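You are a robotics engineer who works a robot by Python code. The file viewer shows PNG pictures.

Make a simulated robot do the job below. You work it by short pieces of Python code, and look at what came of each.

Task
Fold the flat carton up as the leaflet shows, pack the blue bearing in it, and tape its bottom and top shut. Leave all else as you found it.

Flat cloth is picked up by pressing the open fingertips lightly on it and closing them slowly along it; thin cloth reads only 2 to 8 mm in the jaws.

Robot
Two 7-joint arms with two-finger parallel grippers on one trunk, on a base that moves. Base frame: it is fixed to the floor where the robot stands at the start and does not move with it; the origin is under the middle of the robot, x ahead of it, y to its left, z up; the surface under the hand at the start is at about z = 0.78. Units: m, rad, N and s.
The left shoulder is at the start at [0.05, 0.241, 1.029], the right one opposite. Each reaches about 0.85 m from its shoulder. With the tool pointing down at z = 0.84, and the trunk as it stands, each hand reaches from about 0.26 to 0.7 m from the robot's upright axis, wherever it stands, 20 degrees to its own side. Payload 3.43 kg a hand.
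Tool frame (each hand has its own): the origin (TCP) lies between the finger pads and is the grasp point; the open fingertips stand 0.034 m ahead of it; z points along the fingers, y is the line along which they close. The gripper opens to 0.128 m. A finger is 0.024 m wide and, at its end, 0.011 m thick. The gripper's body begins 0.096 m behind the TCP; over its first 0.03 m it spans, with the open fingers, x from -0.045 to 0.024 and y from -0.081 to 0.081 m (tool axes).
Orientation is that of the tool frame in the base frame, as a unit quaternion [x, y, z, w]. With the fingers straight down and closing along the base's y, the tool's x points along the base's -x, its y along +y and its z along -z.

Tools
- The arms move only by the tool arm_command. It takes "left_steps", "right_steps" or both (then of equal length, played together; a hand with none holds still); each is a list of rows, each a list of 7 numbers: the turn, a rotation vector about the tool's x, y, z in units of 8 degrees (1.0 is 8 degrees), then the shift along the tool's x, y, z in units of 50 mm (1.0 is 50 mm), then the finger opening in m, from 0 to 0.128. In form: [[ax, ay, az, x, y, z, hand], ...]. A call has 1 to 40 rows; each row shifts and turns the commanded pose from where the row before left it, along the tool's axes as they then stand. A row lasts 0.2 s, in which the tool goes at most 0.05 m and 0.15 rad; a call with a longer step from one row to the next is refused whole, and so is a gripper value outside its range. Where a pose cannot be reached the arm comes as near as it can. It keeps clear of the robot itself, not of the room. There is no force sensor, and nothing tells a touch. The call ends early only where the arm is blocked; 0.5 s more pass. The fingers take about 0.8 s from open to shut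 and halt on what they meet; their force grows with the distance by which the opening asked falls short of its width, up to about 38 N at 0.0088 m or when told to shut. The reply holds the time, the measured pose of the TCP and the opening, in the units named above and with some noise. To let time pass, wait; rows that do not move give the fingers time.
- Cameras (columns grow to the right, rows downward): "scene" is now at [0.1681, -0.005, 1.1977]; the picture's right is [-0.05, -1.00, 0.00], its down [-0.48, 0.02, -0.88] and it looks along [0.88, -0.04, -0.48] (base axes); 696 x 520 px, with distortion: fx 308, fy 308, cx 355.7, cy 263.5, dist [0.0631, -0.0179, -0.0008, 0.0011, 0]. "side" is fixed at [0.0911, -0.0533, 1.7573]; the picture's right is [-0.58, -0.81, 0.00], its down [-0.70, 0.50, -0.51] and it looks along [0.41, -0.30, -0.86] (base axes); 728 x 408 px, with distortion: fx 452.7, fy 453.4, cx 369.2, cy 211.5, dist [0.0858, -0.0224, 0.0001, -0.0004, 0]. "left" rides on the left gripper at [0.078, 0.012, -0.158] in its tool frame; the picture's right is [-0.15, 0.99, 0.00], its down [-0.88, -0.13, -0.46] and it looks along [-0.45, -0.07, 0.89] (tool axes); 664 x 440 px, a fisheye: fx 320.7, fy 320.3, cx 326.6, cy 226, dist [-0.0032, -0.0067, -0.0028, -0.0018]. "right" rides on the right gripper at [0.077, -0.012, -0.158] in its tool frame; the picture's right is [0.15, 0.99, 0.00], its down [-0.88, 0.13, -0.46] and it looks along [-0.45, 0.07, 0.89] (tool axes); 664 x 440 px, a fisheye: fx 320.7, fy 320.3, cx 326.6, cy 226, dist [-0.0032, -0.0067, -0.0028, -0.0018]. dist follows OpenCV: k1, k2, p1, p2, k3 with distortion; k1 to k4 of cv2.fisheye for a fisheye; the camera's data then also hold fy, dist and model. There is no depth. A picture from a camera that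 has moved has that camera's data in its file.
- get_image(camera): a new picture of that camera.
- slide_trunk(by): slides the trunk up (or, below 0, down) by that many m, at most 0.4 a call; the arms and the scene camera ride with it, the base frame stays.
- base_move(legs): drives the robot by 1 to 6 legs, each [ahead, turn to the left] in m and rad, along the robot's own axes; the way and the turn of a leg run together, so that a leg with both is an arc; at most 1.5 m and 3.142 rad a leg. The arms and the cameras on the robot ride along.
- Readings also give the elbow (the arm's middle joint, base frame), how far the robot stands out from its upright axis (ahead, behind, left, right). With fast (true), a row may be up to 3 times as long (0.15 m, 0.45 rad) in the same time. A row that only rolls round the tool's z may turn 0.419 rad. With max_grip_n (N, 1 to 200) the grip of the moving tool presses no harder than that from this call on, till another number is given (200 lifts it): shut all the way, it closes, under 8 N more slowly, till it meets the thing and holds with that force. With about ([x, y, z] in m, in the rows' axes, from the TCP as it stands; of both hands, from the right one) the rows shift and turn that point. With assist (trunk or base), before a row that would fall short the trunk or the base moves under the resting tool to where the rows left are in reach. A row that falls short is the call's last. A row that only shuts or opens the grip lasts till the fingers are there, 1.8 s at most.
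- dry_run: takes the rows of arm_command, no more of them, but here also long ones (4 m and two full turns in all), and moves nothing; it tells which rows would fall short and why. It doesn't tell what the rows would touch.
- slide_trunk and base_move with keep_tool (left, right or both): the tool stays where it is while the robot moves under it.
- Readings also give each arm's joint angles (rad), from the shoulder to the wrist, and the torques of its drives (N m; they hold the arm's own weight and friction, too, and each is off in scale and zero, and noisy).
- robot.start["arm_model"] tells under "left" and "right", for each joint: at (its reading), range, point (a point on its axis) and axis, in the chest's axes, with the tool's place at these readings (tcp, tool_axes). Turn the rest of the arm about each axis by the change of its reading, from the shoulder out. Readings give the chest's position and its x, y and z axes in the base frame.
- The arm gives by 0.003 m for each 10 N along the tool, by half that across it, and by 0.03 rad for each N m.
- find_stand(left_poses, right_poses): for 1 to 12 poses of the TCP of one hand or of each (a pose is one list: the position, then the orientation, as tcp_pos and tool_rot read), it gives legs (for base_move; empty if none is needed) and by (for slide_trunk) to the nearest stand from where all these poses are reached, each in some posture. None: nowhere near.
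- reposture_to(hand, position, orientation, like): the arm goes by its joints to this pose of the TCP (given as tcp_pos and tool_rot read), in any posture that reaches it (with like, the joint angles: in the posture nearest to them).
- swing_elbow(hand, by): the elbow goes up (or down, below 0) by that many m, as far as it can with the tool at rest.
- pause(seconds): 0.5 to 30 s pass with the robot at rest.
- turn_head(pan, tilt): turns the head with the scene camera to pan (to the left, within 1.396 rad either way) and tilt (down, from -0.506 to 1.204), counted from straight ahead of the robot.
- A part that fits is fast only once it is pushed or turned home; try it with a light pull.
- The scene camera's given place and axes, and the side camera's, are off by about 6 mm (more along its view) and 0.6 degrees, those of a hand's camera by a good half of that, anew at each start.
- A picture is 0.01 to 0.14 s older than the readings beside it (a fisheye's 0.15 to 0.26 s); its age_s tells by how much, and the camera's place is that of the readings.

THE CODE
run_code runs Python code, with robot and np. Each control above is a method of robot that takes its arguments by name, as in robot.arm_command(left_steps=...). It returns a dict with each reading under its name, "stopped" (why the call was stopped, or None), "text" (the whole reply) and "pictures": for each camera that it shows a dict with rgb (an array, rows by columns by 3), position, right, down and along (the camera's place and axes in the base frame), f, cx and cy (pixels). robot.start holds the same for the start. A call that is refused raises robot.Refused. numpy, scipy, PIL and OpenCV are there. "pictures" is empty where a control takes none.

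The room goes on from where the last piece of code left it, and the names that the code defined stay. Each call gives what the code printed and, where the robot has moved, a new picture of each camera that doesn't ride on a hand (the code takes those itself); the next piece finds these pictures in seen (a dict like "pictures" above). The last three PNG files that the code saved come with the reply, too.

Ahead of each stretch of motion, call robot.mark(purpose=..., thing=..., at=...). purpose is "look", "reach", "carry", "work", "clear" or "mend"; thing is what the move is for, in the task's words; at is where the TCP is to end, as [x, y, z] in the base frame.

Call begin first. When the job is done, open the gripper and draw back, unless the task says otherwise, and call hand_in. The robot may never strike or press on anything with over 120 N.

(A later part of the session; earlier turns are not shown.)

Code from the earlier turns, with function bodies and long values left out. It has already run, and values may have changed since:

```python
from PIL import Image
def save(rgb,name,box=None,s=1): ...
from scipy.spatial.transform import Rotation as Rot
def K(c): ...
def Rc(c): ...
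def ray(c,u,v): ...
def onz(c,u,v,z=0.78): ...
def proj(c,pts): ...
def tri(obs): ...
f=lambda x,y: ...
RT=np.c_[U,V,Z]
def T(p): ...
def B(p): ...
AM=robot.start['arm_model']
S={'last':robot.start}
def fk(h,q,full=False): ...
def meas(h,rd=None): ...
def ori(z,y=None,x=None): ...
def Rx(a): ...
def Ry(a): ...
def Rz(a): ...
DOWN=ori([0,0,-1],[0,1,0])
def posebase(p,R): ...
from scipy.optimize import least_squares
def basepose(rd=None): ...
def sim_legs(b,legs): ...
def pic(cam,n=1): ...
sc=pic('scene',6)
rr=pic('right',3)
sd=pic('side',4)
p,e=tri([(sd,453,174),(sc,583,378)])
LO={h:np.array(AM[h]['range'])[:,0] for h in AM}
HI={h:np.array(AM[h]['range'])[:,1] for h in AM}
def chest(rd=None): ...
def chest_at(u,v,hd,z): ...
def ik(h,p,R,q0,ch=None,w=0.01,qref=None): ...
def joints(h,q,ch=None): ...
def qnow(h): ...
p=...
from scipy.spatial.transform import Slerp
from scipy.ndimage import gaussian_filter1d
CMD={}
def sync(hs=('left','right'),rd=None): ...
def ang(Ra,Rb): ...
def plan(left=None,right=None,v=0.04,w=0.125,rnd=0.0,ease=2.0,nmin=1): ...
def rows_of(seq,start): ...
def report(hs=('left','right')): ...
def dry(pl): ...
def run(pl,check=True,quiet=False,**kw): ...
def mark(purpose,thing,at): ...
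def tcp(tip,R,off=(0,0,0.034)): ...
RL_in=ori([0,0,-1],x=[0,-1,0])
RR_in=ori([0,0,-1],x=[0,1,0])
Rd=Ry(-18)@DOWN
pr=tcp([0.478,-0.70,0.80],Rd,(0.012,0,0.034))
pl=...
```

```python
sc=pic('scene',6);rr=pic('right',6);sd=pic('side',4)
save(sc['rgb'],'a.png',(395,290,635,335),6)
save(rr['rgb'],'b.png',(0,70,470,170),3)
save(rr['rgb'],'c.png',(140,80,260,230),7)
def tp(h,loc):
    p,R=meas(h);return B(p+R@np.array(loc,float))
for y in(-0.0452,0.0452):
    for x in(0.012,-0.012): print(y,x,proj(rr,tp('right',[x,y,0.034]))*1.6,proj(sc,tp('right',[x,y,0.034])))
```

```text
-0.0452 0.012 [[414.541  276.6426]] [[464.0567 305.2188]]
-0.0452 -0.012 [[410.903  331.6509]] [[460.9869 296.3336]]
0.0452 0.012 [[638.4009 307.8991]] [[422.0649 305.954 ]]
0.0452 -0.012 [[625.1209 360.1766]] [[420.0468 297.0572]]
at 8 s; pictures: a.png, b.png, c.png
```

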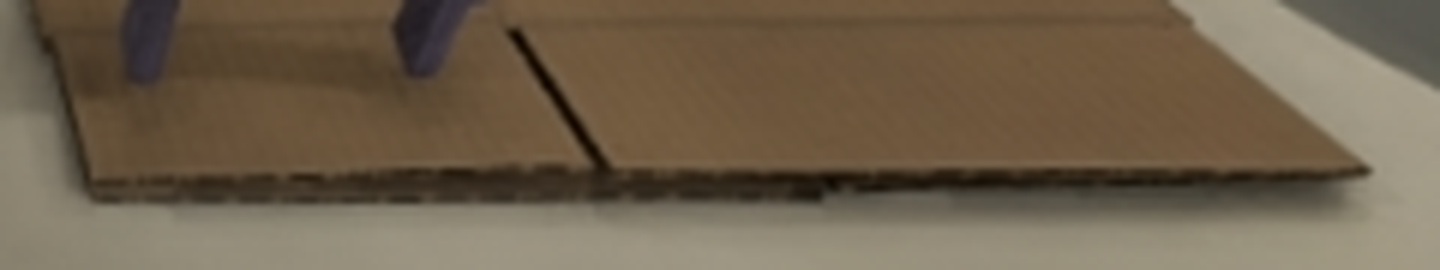

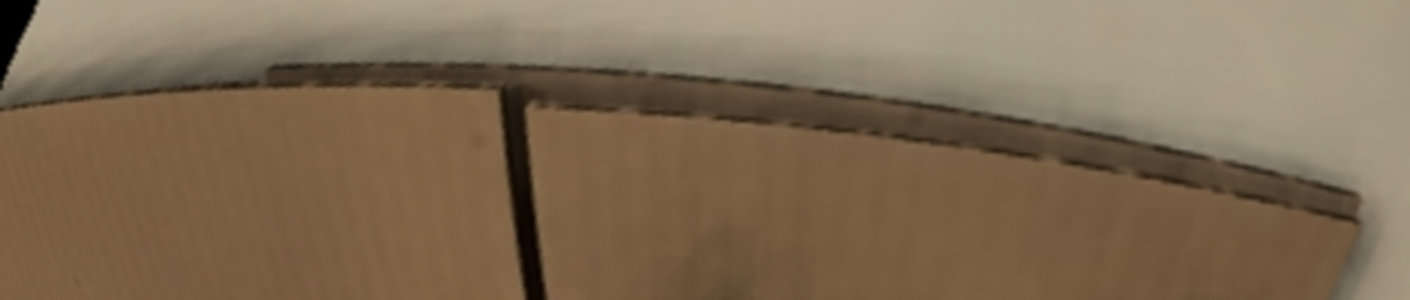

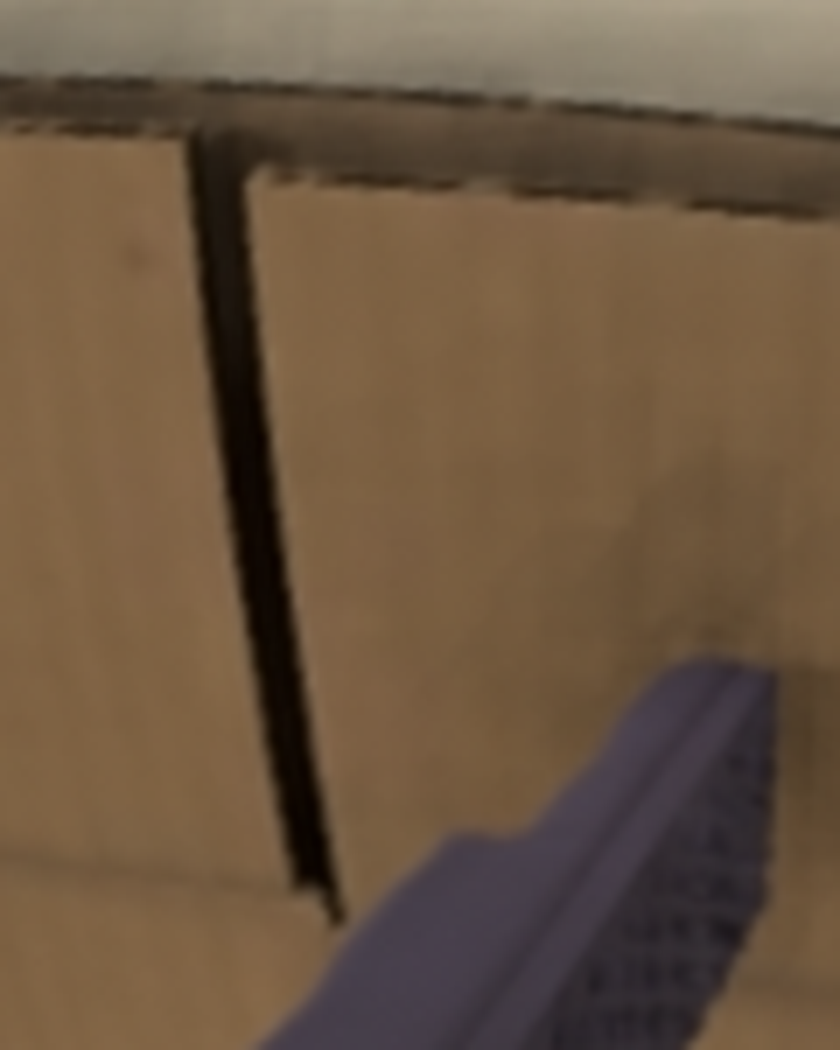

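```python
A=lambda x,y:(395+x/6-.5,290+y/6-.5);Bb=lambda x,y:(x/3-.5,70+y/3-.5)
for n,a,b in [('top left',(92,182),(1358,223)),('bot left',(93,198),(1358,194)),('slot short',(592,166),(527,105)),('slot long',(607,170),(500,88)),('bot long right',(822,197),(268,67))]:
    p,e=tri([(sc,*A(*a)),(rr,*Bb(*b))]);print(n,T(p),e,T(onz(rr,*Bb(*b),0.785)))
print(T(rr['position']),T(sc['position']))
```

```text
top left [ 0.4422 -0.6257  0.7865] [0.0028, 0.0028] [ 0.4405 -0.6273  0.785 ]
bot left [ 0.4376 -0.626   0.7827] [0.0034, 0.0034] [ 0.4338 -0.6299  0.785 ]
slot short [ 0.4315 -0.7927  0.8025] [0.0039, 0.0039] [ 0.4396 -0.8063  0.785 ]
slot long [ 0.4266 -0.7959  0.8052] [0.0048, 0.0048] [ 0.4357 -0.8126  0.785 ]
bot long right [ 0.4237 -0.8647  0.7961] [0.0029, 0.0029] [ 0.4293 -0.8792  0.785 ]
[ 0.3554 -0.7129  0.9611] [-0.0619 -0.4953  1.1973]
at 8 s; pictures: none, as the robot has not moved
```

```python
Rd2=Rx(-3)@Rd
mark('reach','flat carton',tcp([0.478,-0.692,0.786],Rd2,(0.012,0,0.034)))
run(plan(right=[(tcp([0.478,-0.692,0.787],Rd2,(0.012,0,0.034)),Rd2)],v=0.008))
rr=pic('right',3);save(rr['rgb'],'a.png',(0,40,500,300),2.6)
```

```text
right p [ 0.4769 -0.6913  0.8267] err mm [-2.  -1.2  3.7] rot [ 0.3  0.1 -0. ] open 0.0903 
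   q [1.6, 0.291, -1.548, 0.735, -1.756, 1.353, -2.674] elbow [ 0.128 -0.797  1.039] tq [14.01, -2.15, 3.9, 0.35, -0.03, -0.38, -0.06]
t 9.5 chest [-0.2307 -0.4933  1.0287]
at 10 s; pictures: scene, side, a.png
```

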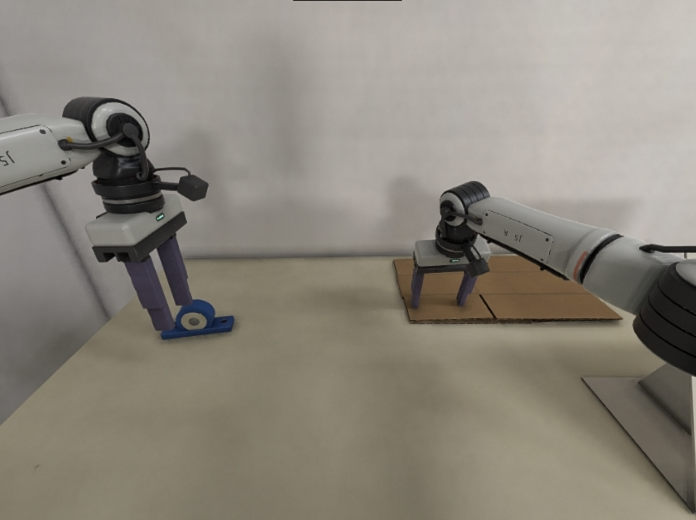

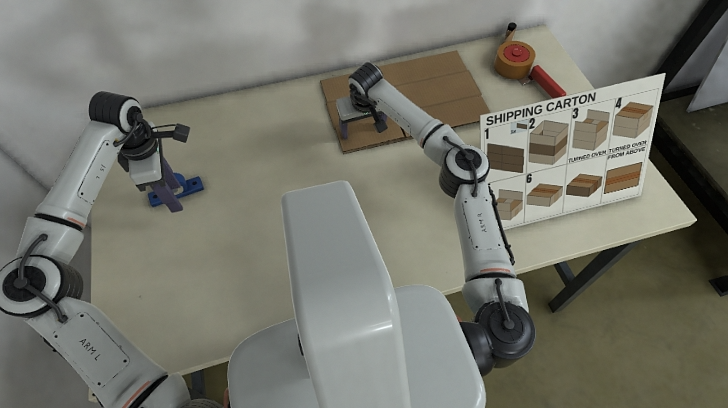

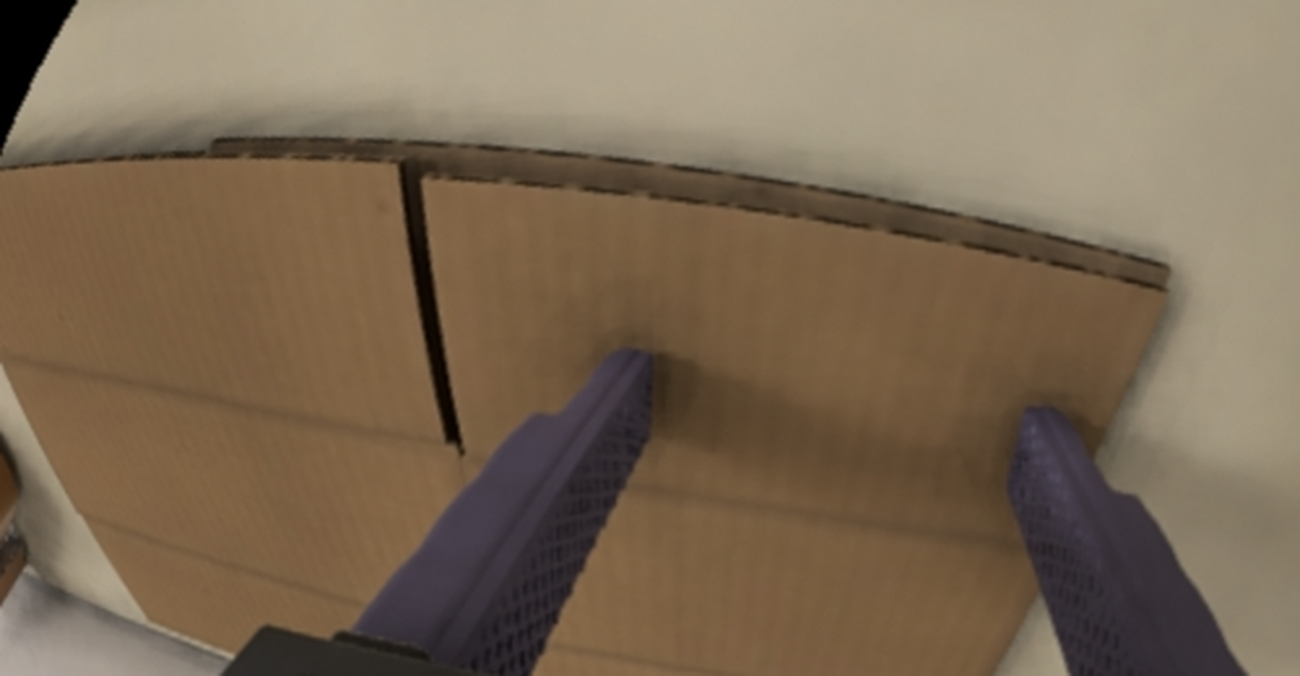

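```python
p0=CMD['right'][0].copy()
bez=lambda t:p0+2*t*(1-t)*np.array([-0.03,0.25,0])+t*t*np.array([-0.242,0.275,0])
mark('carry','flat carton',bez(1))
run(plan(right=[(bez(t),Rd2) for t in (0.05,0.1,0.15)],v=0.015))
rr=pic('right',3);save(rr['rgb'],'a.png',(0,40,500,300),2.6)
```

```text
right p [ 0.4669 -0.6225  0.8261] err mm [ 1.1 -2.3  3.1] rot [ 0.1 -0.2 -0.1] open 0.0902 
   q [1.606, 0.18, -1.566, 0.761, -1.777, 1.37, -2.529] elbow [ 0.132 -0.764  1.038] tq [13.9, -2.65, 3.88, 0.73, 0.28, -0.05, -0.1]
t 11.3 chest [-0.2306 -0.4934  1.0286]
at 11 s; pictures: scene, side, a.png
```

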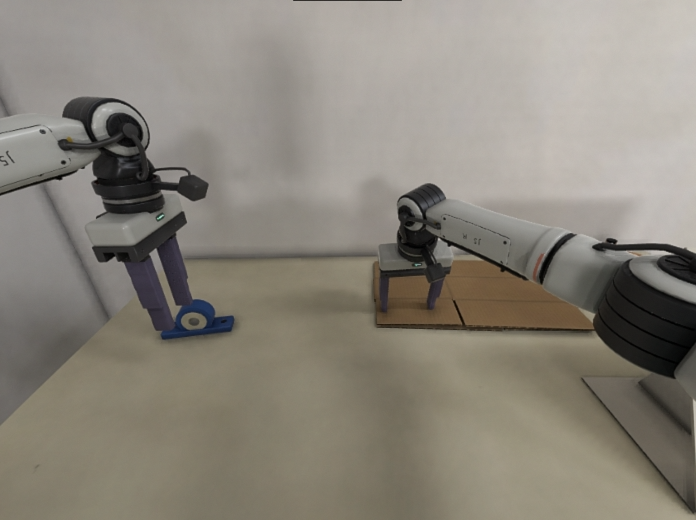

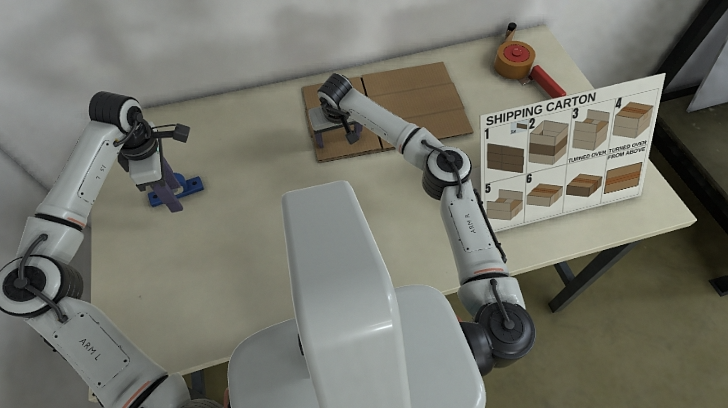

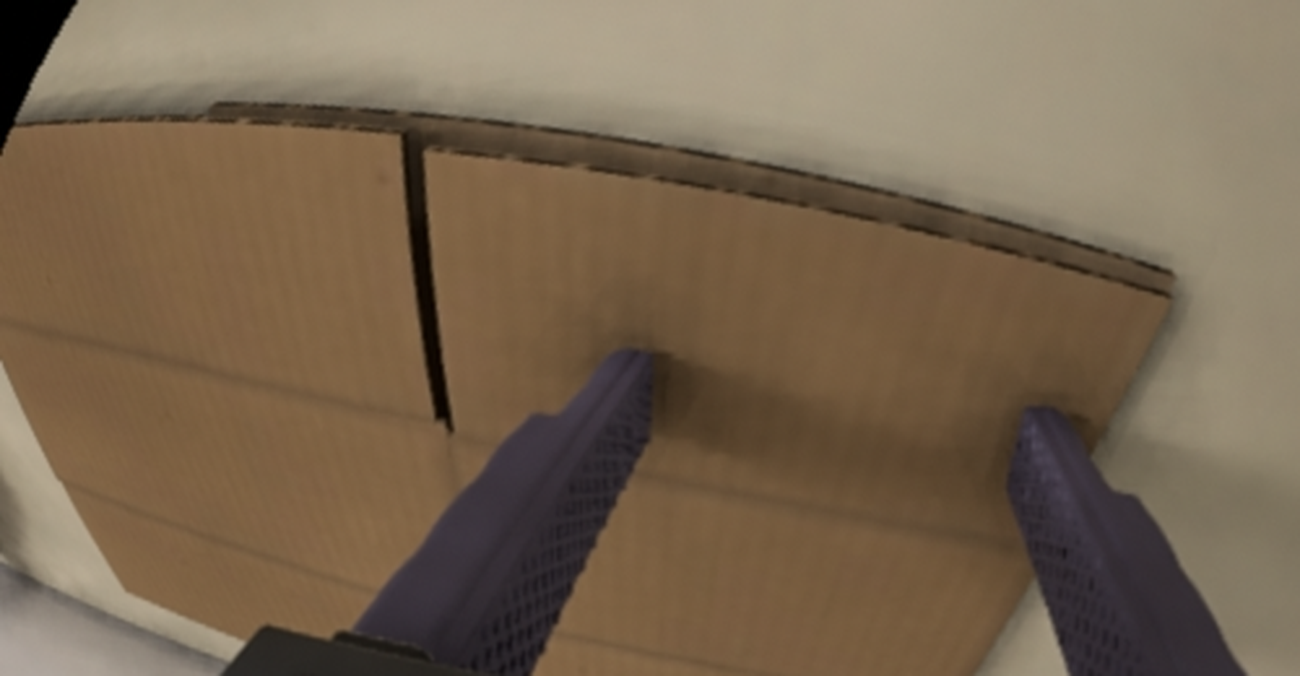

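```python
Rd3=Rx(-1.5)@Rd;dz=np.array([0,0,-0.0013])
run(plan(right=[(bez(t)+dz,Rd3) for t in np.linspace(0.2,0.65,10)],v=0.022))
rr=pic('right',3);save(rr['rgb'],'a.png',(0,40,500,300),2.6)
```

```text
right p [ 0.3629 -0.4614  0.826 ] err mm [-0.1 -1.2  4.3] rot [-0.4 -0.4  0.1] open 0.0909 
   q [1.628, 0.014, -1.593, 1.096, -1.812, 1.463, -2.033] elbow [ 0.132 -0.711  1.048] tq [12.07, -1.84, 5.35, -0.14, 0.89, -0.36, 0.13]
t 13.9 chest [-0.2304 -0.4934  1.0286]
at 14 s; pictures: scene, side, a.png
```

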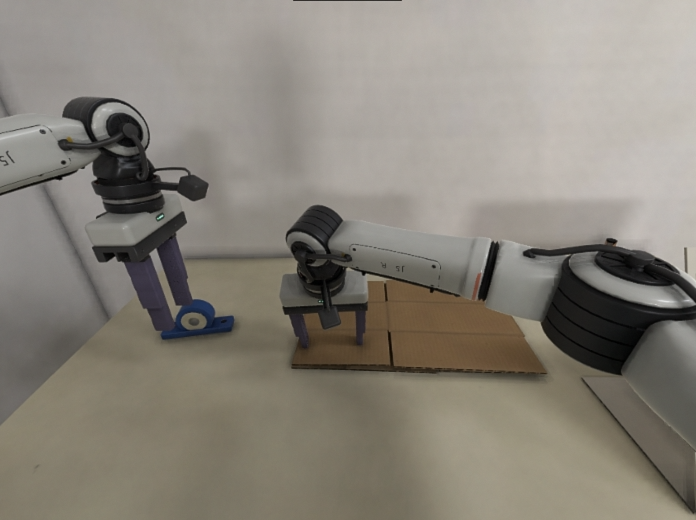

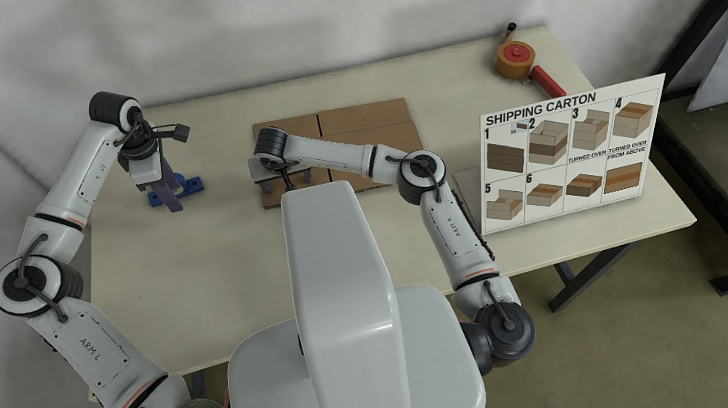

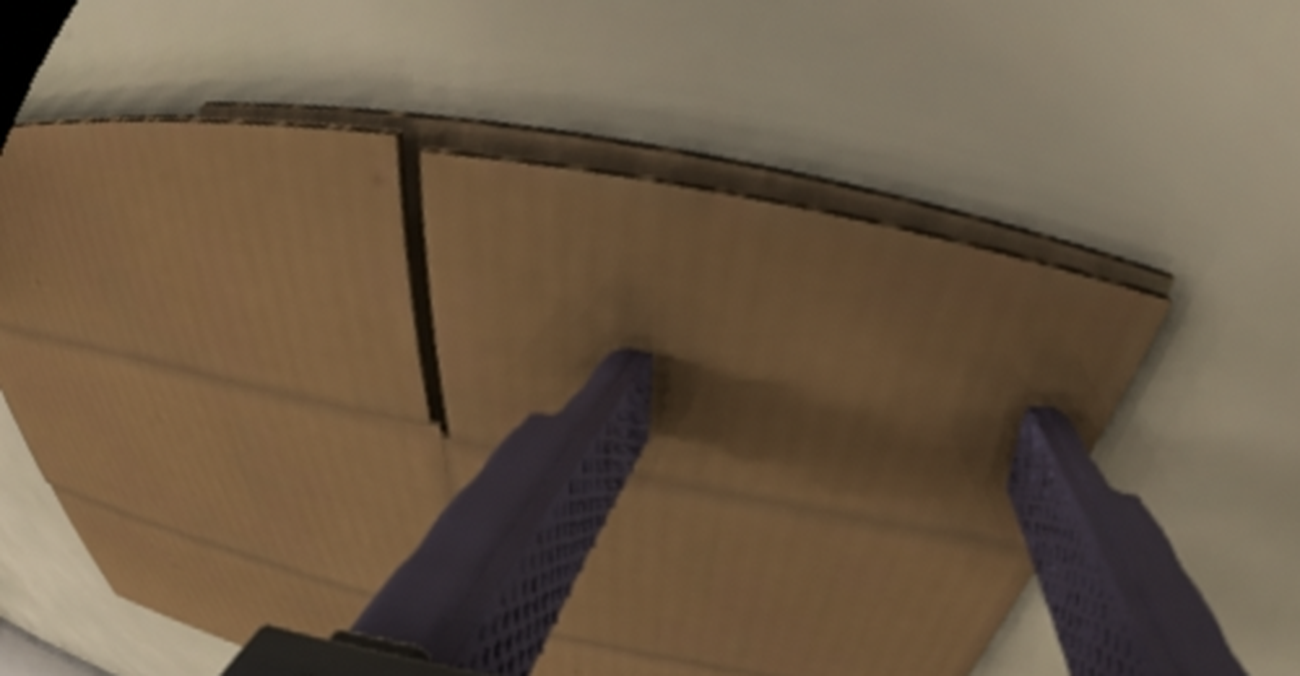

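```python
sc=pic('scene',3)
a=T(onz(sc,291.5,368,0.783));b=T(onz(sc,547,373.5,0.794));print(a,b,np.rad2deg(np.arctan2(b[0]-a[0],a[1]-b[1])))
sd=pic('side',3)
a=T(onz(sd,252.5,124,0.787));b=T(onz(sd,404,97.5,0.796));print(a,b,np.rad2deg(np.arctan2(b[0]-a[0],a[1]-b[1])))
Rd4=Rz(2.2)@Rd3
mark('carry','flat carton',bez(1))
ts_=np.linspace(0.7,1,7)
run(plan(right=[(bez(t)+dz,Rz(2.2*(t-0.65)/0.35)@Rd3) for t in ts_],v=0.022))
```

```text
[ 0.3274 -0.3968  0.783 ] [ 0.2958 -0.8187  0.794 ] -4.289246779381509
[ 0.5969 -0.4059  0.787 ] [ 0.5657 -0.8396  0.796 ] -4.12072612599297
right p [ 0.2377 -0.4158  0.8256] err mm [ 0.7 -0.7  3.9] rot [-0.3 -0.4  0.2] open 0.0908 
   q [1.651, 0.012, -1.593, 1.534, -1.813, 1.56, -1.644] elbow [ 0.136 -0.711  1.055] tq [8.9, -0.75, 4.64, 0.59, 1.21, -0.26, 0.19]
t 16.0 chest [-0.2305 -0.4933  1.0286]
at 16 s; pictures: scene, side
```

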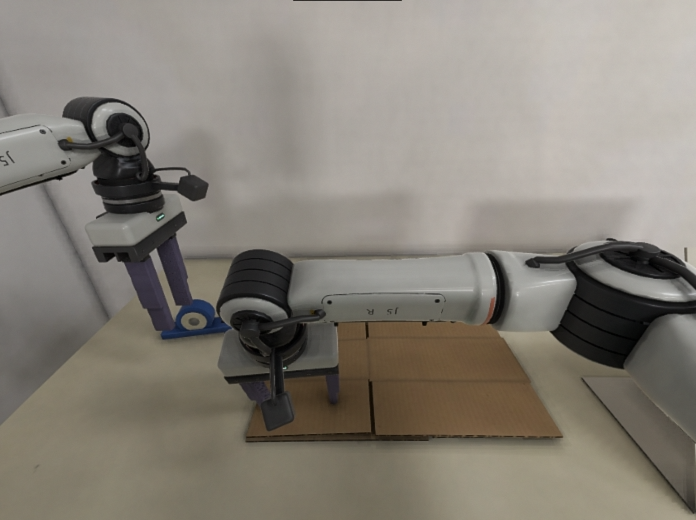

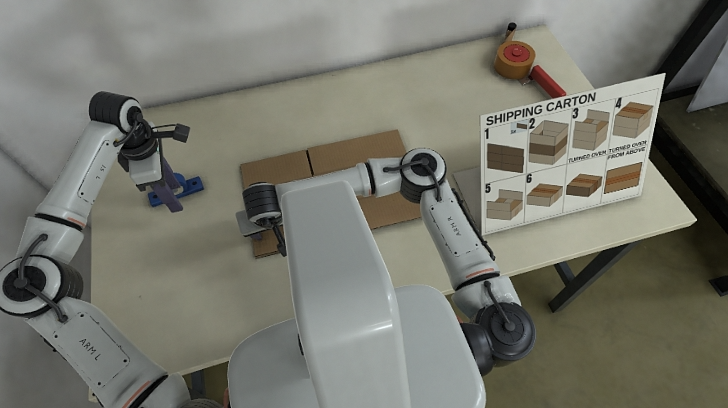

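```python
p1=CMD['right'][0]+np.array([-0.05,0.05,0])
mark('carry','flat carton',p1)
run(plan(right=[(p1,Rz(1.5)@CMD['right'][1])],v=0.022),quiet=True)
mark('reach','flat carton',[0.275,-0.755,0.82])
pl=plan(right=[(p1+[0,-0.01,0.04],None,0.085),([0.25,-0.60,0.89],Rz(-55)@DOWN,0.06),([0.27,-0.72,0.88],RR_in,0.05)],rnd=1.2)
run(pl)
S['last']=robot.slide_trunk(by=0.12);sync();report()
```

```text
right p [ 0.27   -0.7212  0.8777] err mm [ 0.  -1.2 -2.3] rot [ 0.4 -0.2 -0.2] open 0.0502 
   q [1.642, 0.771, -1.4, 1.602, -1.508, 1.785, -0.707] elbow [ 0.062 -0.931  1.05 ] tq [13.24, -0.5, 6.78, -0.38, -0.05, 0.08, -0.03]
t 21.2 chest [-0.2302 -0.4932  1.0286]
left p [ 0.3304 -0.2197  1.0487] err mm [0. 0. 0.] rot [0. 0. 0.] open 0.0504 
   q [1.897, 0.599, -1.686, 1.143, -1.354, 1.749, -1.04] elbow [ 0.067 -0.087  1.23 ] tq [15.36, -0.73, 5.32, -0.12, 0.08, 0.09, 0.17]
right p [ 0.2693 -0.7209  0.9996] err mm [0. 0. 0.] rot [0. 0. 0.] open 0.0502 
   q [1.653, 0.77, -1.407, 1.599, -1.503, 1.785, -0.709] elbow [ 0.062 -0.931  1.166] tq [13.27, -1.66, 7.11, -1.01, 0.01, 0.04, -0.02]
t 23.1 chest [-0.2297 -0.4938  1.1457]
at 23 s; pictures: scene, side
```

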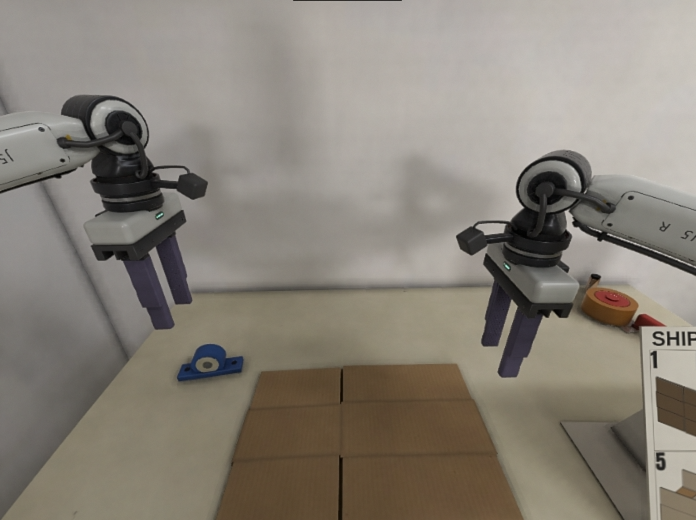

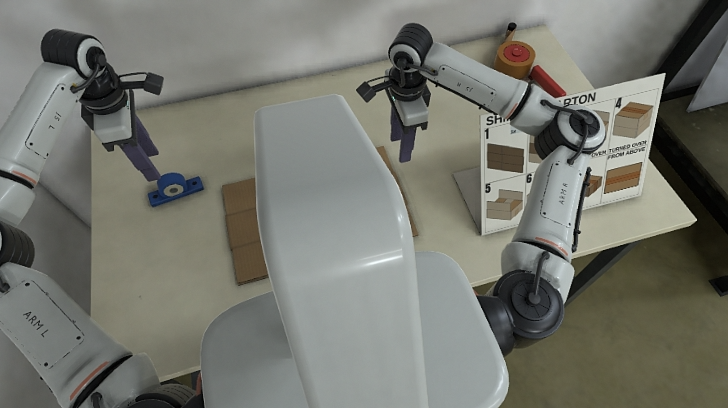

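```python
mark('look','flat carton',CMD['right'][0])
S['last']=robot.turn_head(pan=0.0,tilt=0.85)
sc=pic('scene',6);save(sc['rgb'],'a.png',(180,200,580,480),3.3)
rr=pic('right',4);ll=pic('left',4)
save(rr['rgb'],'b.png',None,1.6);save(ll['rgb'],'c.png',None,1.6)
print(T(sc['position']))
```

```text
[-0.0766 -0.4907  1.2826]
at 24 s; pictures: scene, side, a.png, b.png, c.png
```

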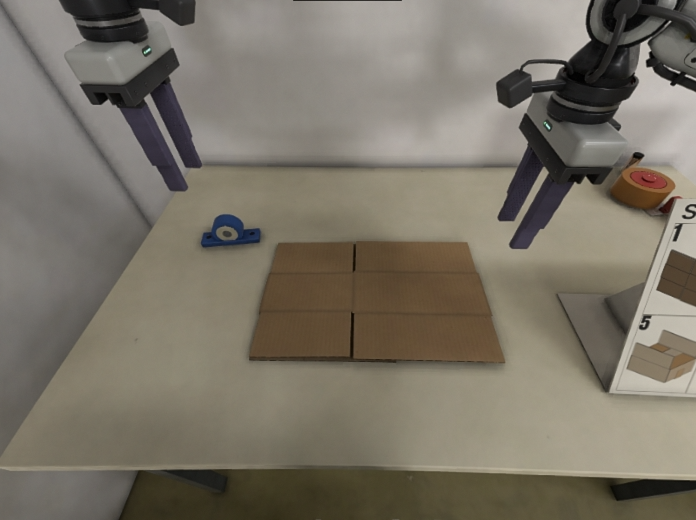

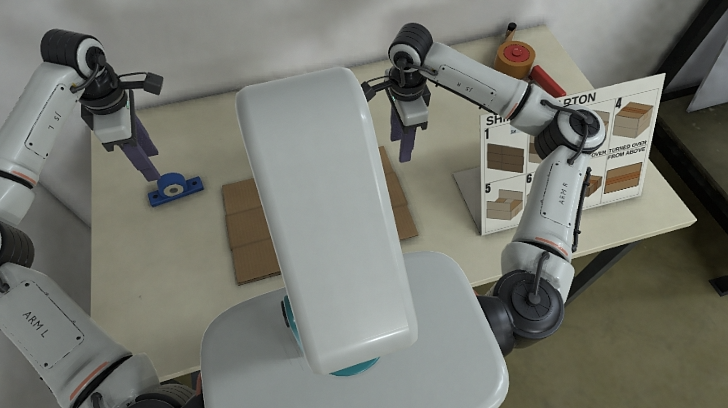

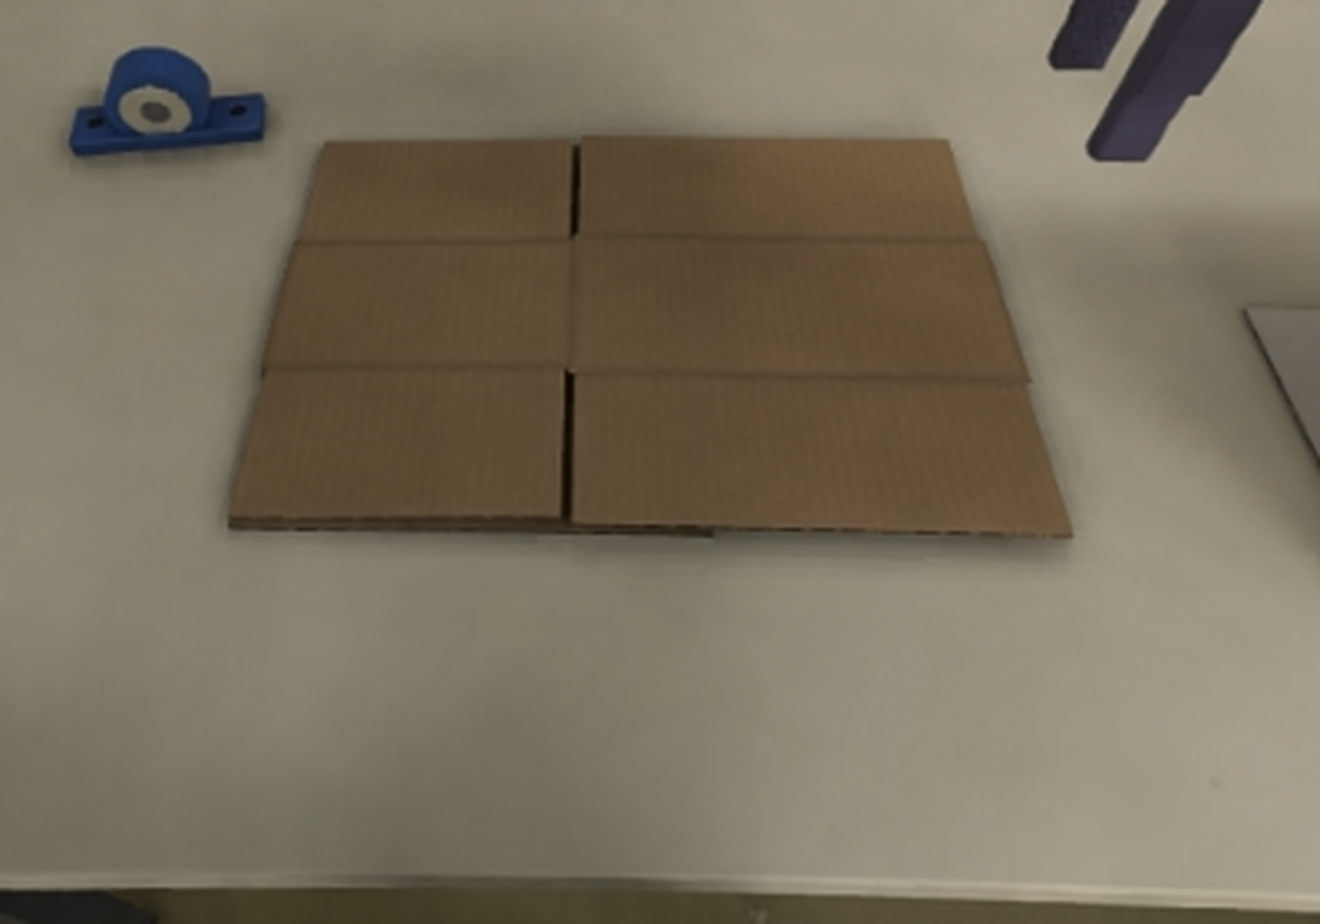

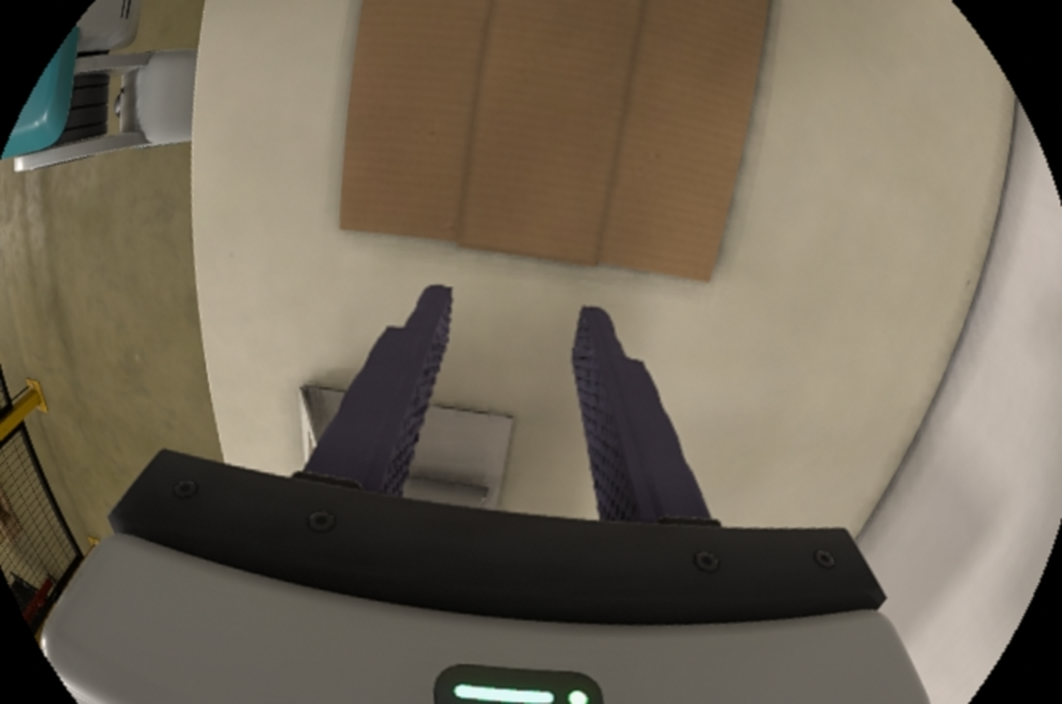

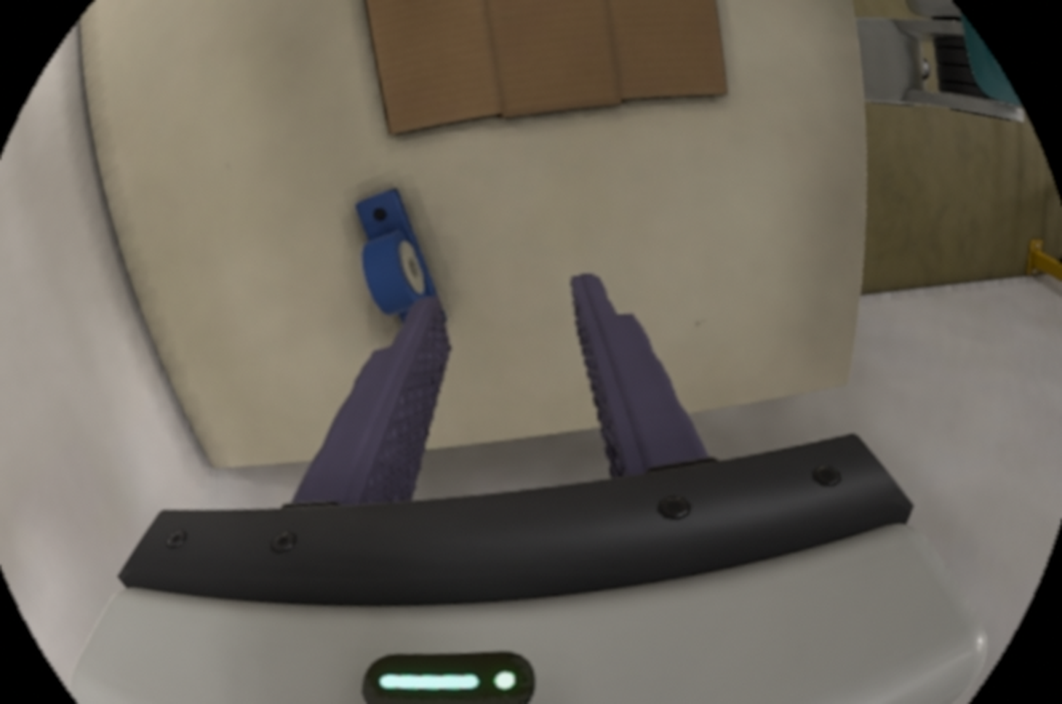

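```python
sd=pic('side',4)
def crop(c,box,s_): 
    im=Image.fromarray(np.clip(c['rgb'],0,255).astype(np.uint8)).crop(box);return im.resize((int(im.width*s_),int(im.height*s_)),Image.BICUBIC)
def sheet(ims,name,cols=2):
    w=max(i.width for i in ims);h=max(i.height for i in ims);rows=(len(ims)+cols-1)//cols
    o=Image.new('RGB',(w*cols,h*rows))
    for k,i in enumerate(ims): o.paste(i,((k%cols)*w,(k//cols)*h))
    o.save(name)
def gam(c,g=0.6):
    d=dict(c);d['rgb']=255*(np.clip(c['rgb'],0,255)/255)**g;return d
sheet([crop(gam(rr),(250,160,410,240),8),crop(gam(ll),(250,160,410,240),8)],'a.png',1)
sheet([crop(gam(sc),(145,135,225,205),8),crop(gam(sc),(485,190,565,260),8)],'b.png',2)
for h,c in(('right',rr),('left',ll)):
    for y in(-0.0251,0.0251):
        for x in(0.012,-0.012): print(h,y,x,(proj(c,tp(h,[x,y,0.034]))-[250,160]+.5)*8,(proj(sc,tp(h,[x,y,0.034]))-([145,135] if h=='left' else [485,190])+.5)*8)
```

```text
right -0.0251 0.012 [[322.9385 125.5882]] [[220.7071 426.7511]]
right -0.0251 -0.012 [[293.2948 402.0713]] [[360.2502 428.3653]]
right 0.0251 0.012 [[953.3839 214.1501]] [[138.9738 241.3908]]
right 0.0251 -0.012 [[896.1437 482.8188]] [[268.3061 242.3199]]
left -0.0251 0.012 [[305.2706 213.8512]] [[396.3144 254.1306]]
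left -0.0251 -0.012 [[360.5425 478.3633]] [[270.4193 251.1127]]
left 0.0251 0.012 [[926.7173 128.1481]] [[297.3332 404.7397]]
left 0.0251 -0.012 [[954.8092 399.9981]] [[161.7485 401.6926]]
at 24 s; pictures: a.png, b.png
```

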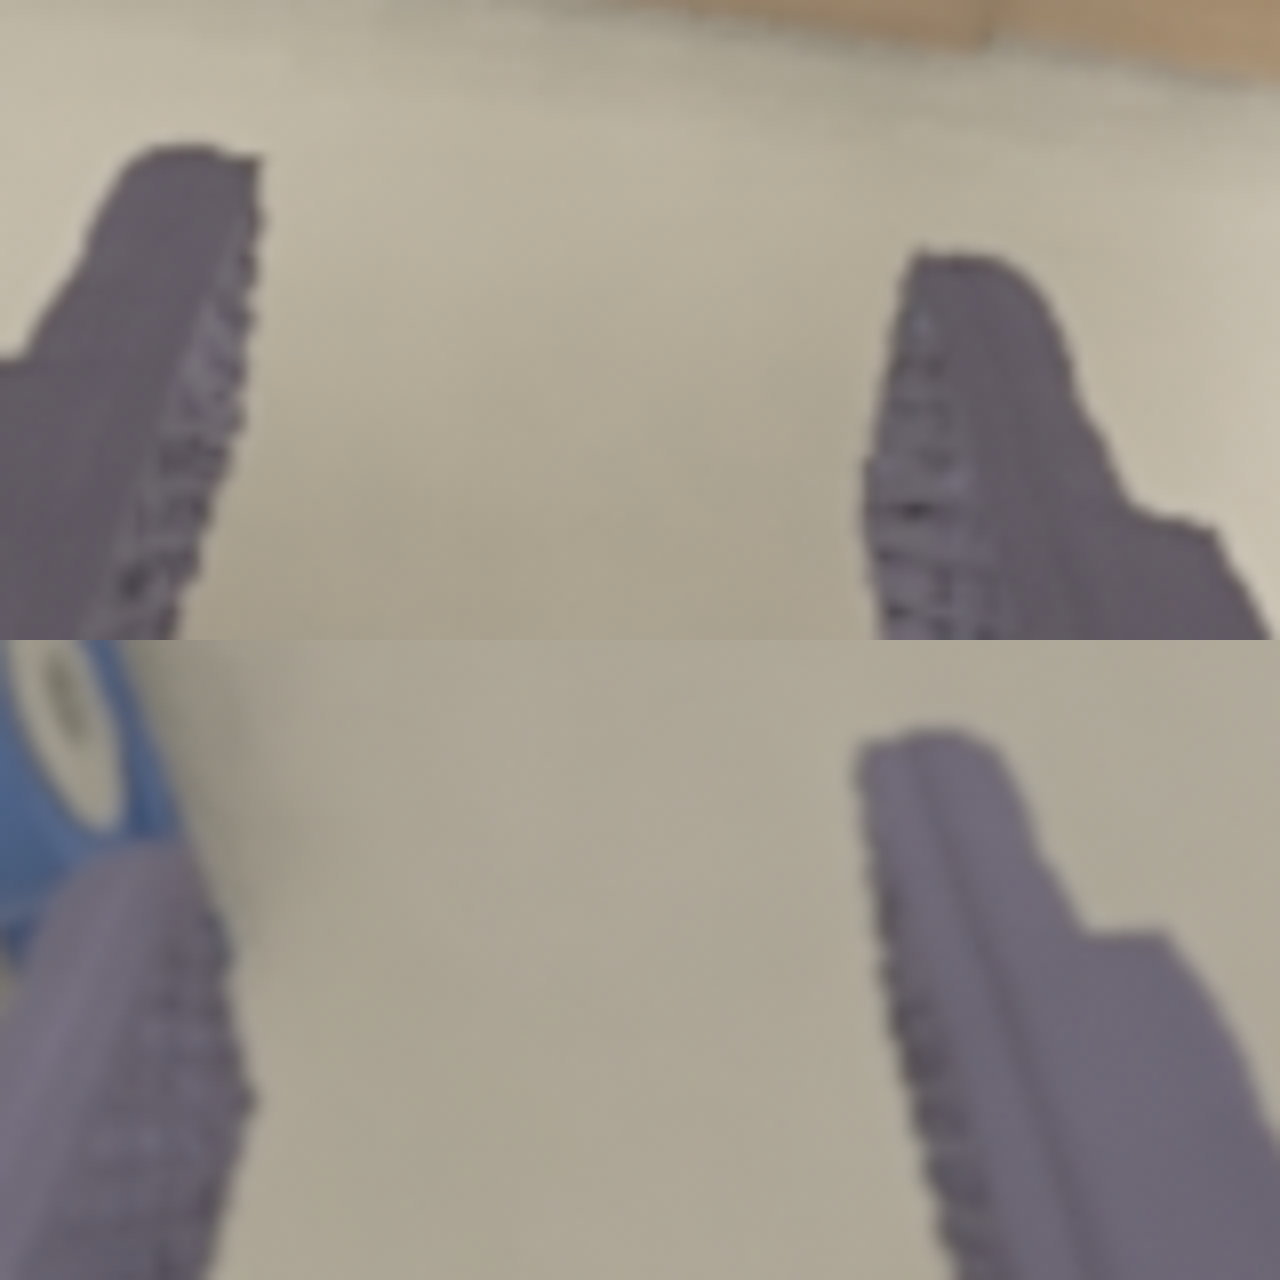

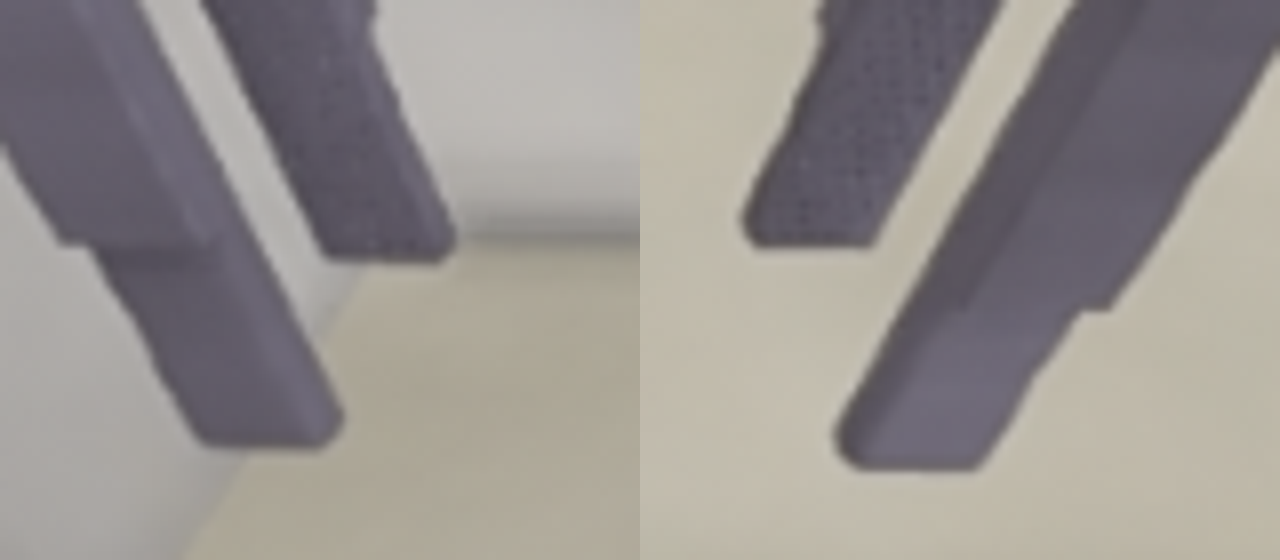

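```python
def adj(c,x):
    d=dict(c);R=Rc(c);d['position']=np.array(c['position'])+R@x[:3];R2=R@Rot.from_rotvec(x[3:6]).as_matrix()
    d['right'],d['down'],d['along']=R2.T;return d
def px(x,y,ox=0,oy=0,s_=1.): return (ox+(x+.5)/s_-.5,oy+(y+.5)/s_-.5)
OBS=[];PRI={}
def ob(cam,c,name,uv,sig=0.7): OBS.append((cam,c,name,np.array(uv,float),sig))
def fixed(name,p,sig): PRI[name]=(np.array(p,float),np.broadcast_to(sig,3))
for h,c,L in(('right',rr,[(262,157),(243,415),(917,252),(862,505)]),('left',ll,[(185,205),(256,460),(856,105),None])):
    for (y,x),uv in zip([(-1,1),(-1,-1),(1,1),(1,-1)],L):
        n=f'{h}{y}{x}';fixed(n,T(tp(h,[x*0.0115,y*0.0251,0.034])),0.0007)
        if uv: ob(h,c,n,px(*uv,250,160,8),1.0)
for n,uv in(('left-11',(443,262)),('left-1-1',(326,258)),('left11',(345,415))): ob('scene',sc,n,px(*uv,145,135,8))
for n,uv in(('right11',(118,246)),('right1-1',(232,246)),('right-11',(195,432))): ob('scene',sc,n,px(*uv,485,190,8))
Sx=lambda x,y:px(x,y,180,200,3.3);H=lambda x,y:px(x,y,0,0,1.6)
for n,a,b in[('NR',(1072,537),(341,228)),('wNR',(1030,382),(457,245)),('wFR',(985,242),(599,265)),('FR',(949,140),(711,281)),('foot',(1244,308),(514,416))]:
    ob('scene',sc,n,Sx(*a));ob('right',rr,n,H(*b))
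for n,a,b in[('FL',(324,143),(392,134)),('wFL',(295,243),(502,118)),('wNL',(262,375),(621,103)),('NL',(228,525),(726,95)),('hole',(238,110),(380,214))]:
    ob('scene',sc,n,Sx(*a));ob('left',ll,n,H(*b))
ob('scene',sc,'tFL',(191,166));ob('left',ll,'tFL',H(213,466),1.5);ob('side',sd,'tFL',(91,118),1)
ob('side',sd,'foot',(453,174));ob('side',sd,'NL',(237.5,285.5),1);ob('side',sd,'FL',(221.5,184.5),1);ob('side',sd,'NR',(417.5,235.5),1);ob('side',sd,'FR',(383,146),1);ob('side',sd,'hole',(194.5,183),1)
ob('scene',sc,'leafBL',(607,393),1);ob('right',rr,'leafBL',H(302,386),1);ob('side',sd,'leafBL',(481,235),1)
fixed('tFL',[0.74,0.01,0.7805],[1,1,0.002]);fixed('NL',[0.14,-0.3,0.785],[1,1,0.002])
CAL={k:np.zeros(6) for k in('scene','side','left','right')}
def bundle():
    names=sorted({o[2] for o in OBS}|set(PRI));cams=list(CAL);x0=[CAL[k] for k in cams]
    for n in names:
        os_=[(adj(o[1],CAL[o[0]]),*o[3]) for o in OBS if o[2]==n]
        x0.append(T(tri(os_)[0]) if len(os_)>1 else PRI[n][0])
    x0=np.concatenate(x0);ix={n:24+3*i for i,n in enumerate(names)}
    def res(x):
        r=[]
        for i,k in enumerate(cams):
            s_=np.array([.005,.005,.009,.009,.009,.009])*(1 if k in('scene','side') else .6);r+=list(x[6*i:6*i+6]/s_)
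        for cam,c,n,uv,sg in OBS:
            i=cams.index(cam);r+=list((proj(adj(c,x[6*i:6*i+6]),B(x[ix[n]:ix[n]+3]))[0]-uv)/sg)
        for n,(p,sg) in PRI.items(): r+=list((x[ix[n]:ix[n]+3]-p)/sg)
        return np.array(r)
    o=least_squares(res,x0,loss='soft_l1',f_scale=2.0,x_scale=0.01)
    for i,k in enumerate(cams): CAL[k]=o.x[6*i:6*i+6];print(k,CAL[k])
    r=res(o.x);print('rms',np.sqrt(np.mean(r[24:24+2*len(OBS)]**2)),'worst',[(OBS[i//2][0],OBS[i//2][2],round(r[24+i],1)) for i in np.argsort(-abs(r[24:24+2*len(OBS)]))[:5]])
    return {n:o.x[ix[n]:ix[n]+3] for n in names}
PT=bundle()
for n,p in PT.items(): print(n,p)
def cam(name,n=3): return adj(pic(name,n),CAL[name])
```

```text
scene [-0.0032  0.0009 -0.0141 -0.001   0.0026 -0.0023]
side [ 0.0014 -0.0013  0.0021  0.0018  0.0002 -0.0042]
left [0.0062 0.0012 0.0038 0.0011 0.0071 0.0002]
right [ 0.0032 -0.0024  0.0028 -0.0003  0.0013  0.0004]
rms 0.41597131043442853 worst [('side', 'NL', np.float64(-1.3)), ('scene', 'tFL', np.float64(1.1)), ('left', 'left11', np.float64(-1.1)), ('side', 'leafBL', np.float64(1.1)), ('left', 'left-11', np.float64(1.0))]
FL [ 0.4172 -0.3006  0.7863]
FR [ 0.4218 -0.7346  0.7924]
NL [ 0.1393 -0.3018  0.783 ]
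NR [ 0.1389 -0.7339  0.7903]
foot [ 0.2894 -0.8827  0.7823]
hole [ 0.4383 -0.2376  0.7948]
leafBL [ 0.099  -0.8807  0.7825]
left-1-1 [ 0.3557 -0.2081  1.0151]
left-11 [ 0.3563 -0.231   1.0151]
left1-1 [ 0.3051 -0.208   1.0151]
left11 [ 0.3042 -0.2312  1.0151]
right-1-1 [ 0.2441 -0.7318  0.9658]
right-11 [ 0.2438 -0.7092  0.9659]
right1-1 [ 0.2947 -0.7321  0.9661]
right11 [ 0.2948 -0.7096  0.9662]
tFL [0.7383 0.0118 0.7805]
wFL [ 0.3279 -0.2973  0.7834]
wFR [ 0.3329 -0.7385  0.7897]
wNL [ 0.231  -0.2984  0.7807]
wNR [ 0.228  -0.7373  0.7927]
at 24 s; pictures: none, as the robot has not moved
```

```python
scc=adj(sc,CAL['scene'])
print('top crease',T(onz(scc,*Sx(571,305),0.793)),'bottom slot',T(onz(scc,*Sx(713,535),0.783)))
ZT=0.7805;UC=0.280
FX=(0.012,0,0.034)   # inner tip edge of the fingers, tool axes
pL=tcp([UC,-0.292,ZT+0.001],RL_in,FX);pR=tcp([UC,-0.745,ZT+0.002],RR_in,FX)
LEAF=[np.array([0.099,-0.881,0.782]),np.array([0.245,-0.881,1.046])]
def leafdist(p):
    a,b=LEAF;d=(b-a)[[0,2]];q=(p-a)[[0,2]];t=np.clip(q@d/(d@d),0,1);e=np.linalg.norm(q-t*d)
    return np.hypot(e,max(0,p[1]+0.881,-1.305-p[1]))
def armclear(h,q,ch=None):
    J=joints(h,q,ch);return min(leafdist(J[a]+(J[b]-J[a])*t) for a,b in((1,3),(3,5)) for t in np.linspace(0,1,21))
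def simulate(pl,h,ch=None,q=None,step=2,show=True):
    q=qnow(h) if q is None else q;out=[]
    seq=pl[h] if isinstance(pl,dict) else pl
    for i in sorted(set(list(range(0,len(seq),step))+[len(seq)-1])):
        q,ep,er=ik(h,seq[i][0],seq[i][1],q,ch);out.append((i,q,ep,er,armclear(h,q,ch)))
        if show: print(i,np.round(q,2),round(ep,4),round(er,3),'leaf',round(out[-1][4],3),'elbow',np.round(joints(h,q,ch)[3],3))
    return out
pl=plan(left=[(pL+[0,0.01,0.06],RL_in,0.05),(pL,RL_in,0.05)],right=[(pR+[0,-0.003,0.05],RR_in,0.05),(pR,RR_in,0.05)],v=[0.04,0.018],rnd=1)
simulate(pl,'right',step=3);print(dry(pl))
```

```text
top crease [ 0.2754 -0.4772  0.793 ] bottom slot [ 0.1378 -0.554   0.783 ]
0 [ 1.63  0.78 -1.41  1.61 -1.51  1.77 -0.71] 0.0 0.0 leaf 0.176 elbow [ 0.062 -0.934  1.164]
3 [ 1.51  0.83 -1.47  1.61 -1.61  1.62 -0.78] 0.0 0.0 leaf 0.125 elbow [ 0.051 -0.946  1.133]
6 [ 1.4   0.84 -1.52  1.57 -1.68  1.5  -0.82] 0.0 0.0 leaf 0.087 elbow [ 0.047 -0.948  1.11 ]
9 [ 1.35  0.82 -1.54  1.54 -1.72  1.43 -0.83] 0.0 0.0 leaf 0.078 elbow [ 0.049 -0.944  1.097]
every row is in reach
at 24 s; pictures: scene, side
```

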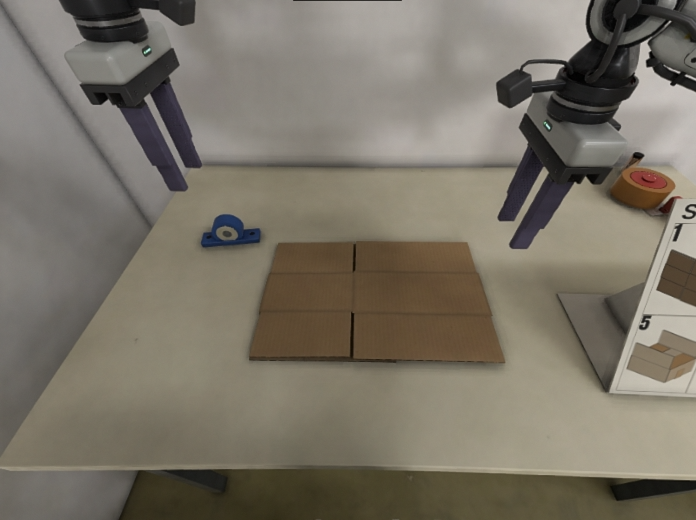

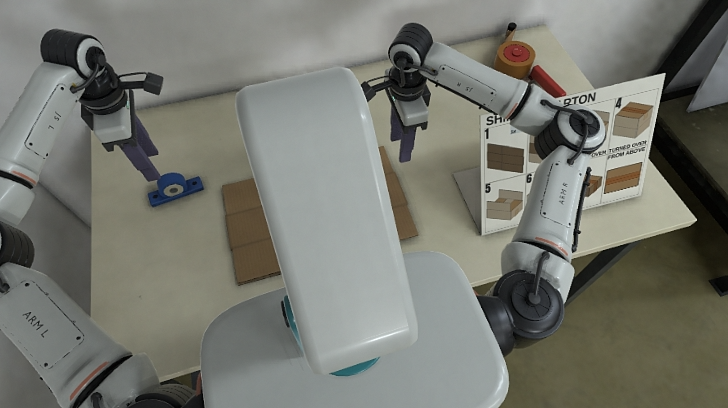

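```python
mark('reach','flat carton',pR)
run(pl)
print('leaf',armclear('right',qnow('right')))
rr=cam('right');ll=cam('left')
save(rr['rgb'],'b.png',(130,60,530,300),3);save(ll['rgb'],'c.png',(130,60,530,300),3)
```

```text
left p [ 0.2797 -0.281   0.8153] err mm [-0.3 -1.  -0.2] rot [ 0.3 -0.4  0.1] open 0.0504 
   q [1.518, 0.641, -1.808, 1.501, -1.6, 1.299, -0.716] elbow [ 0.072 -0.08   1.135] tq [14.0, 0.51, 5.92, 1.11, 0.05, 0.01, 0.1]
right p [ 0.2804 -0.7588  0.8169] err mm [ 0.4 -1.8  0.4] rot [-0.3  0.2 -0.2] open 0.0502 
   q [1.328, 0.82, -1.527, 1.532, -1.735, 1.435, -0.829] elbow [ 0.051 -0.943  1.098] tq [12.19, 1.02, 6.9, 0.71, -0.05, -0.09, 0.04]
t 26.8 chest [-0.2294 -0.4949  1.1513]
leaf 0.07623860392892814
at 27 s; pictures: scene, side, b.png, c.png
```

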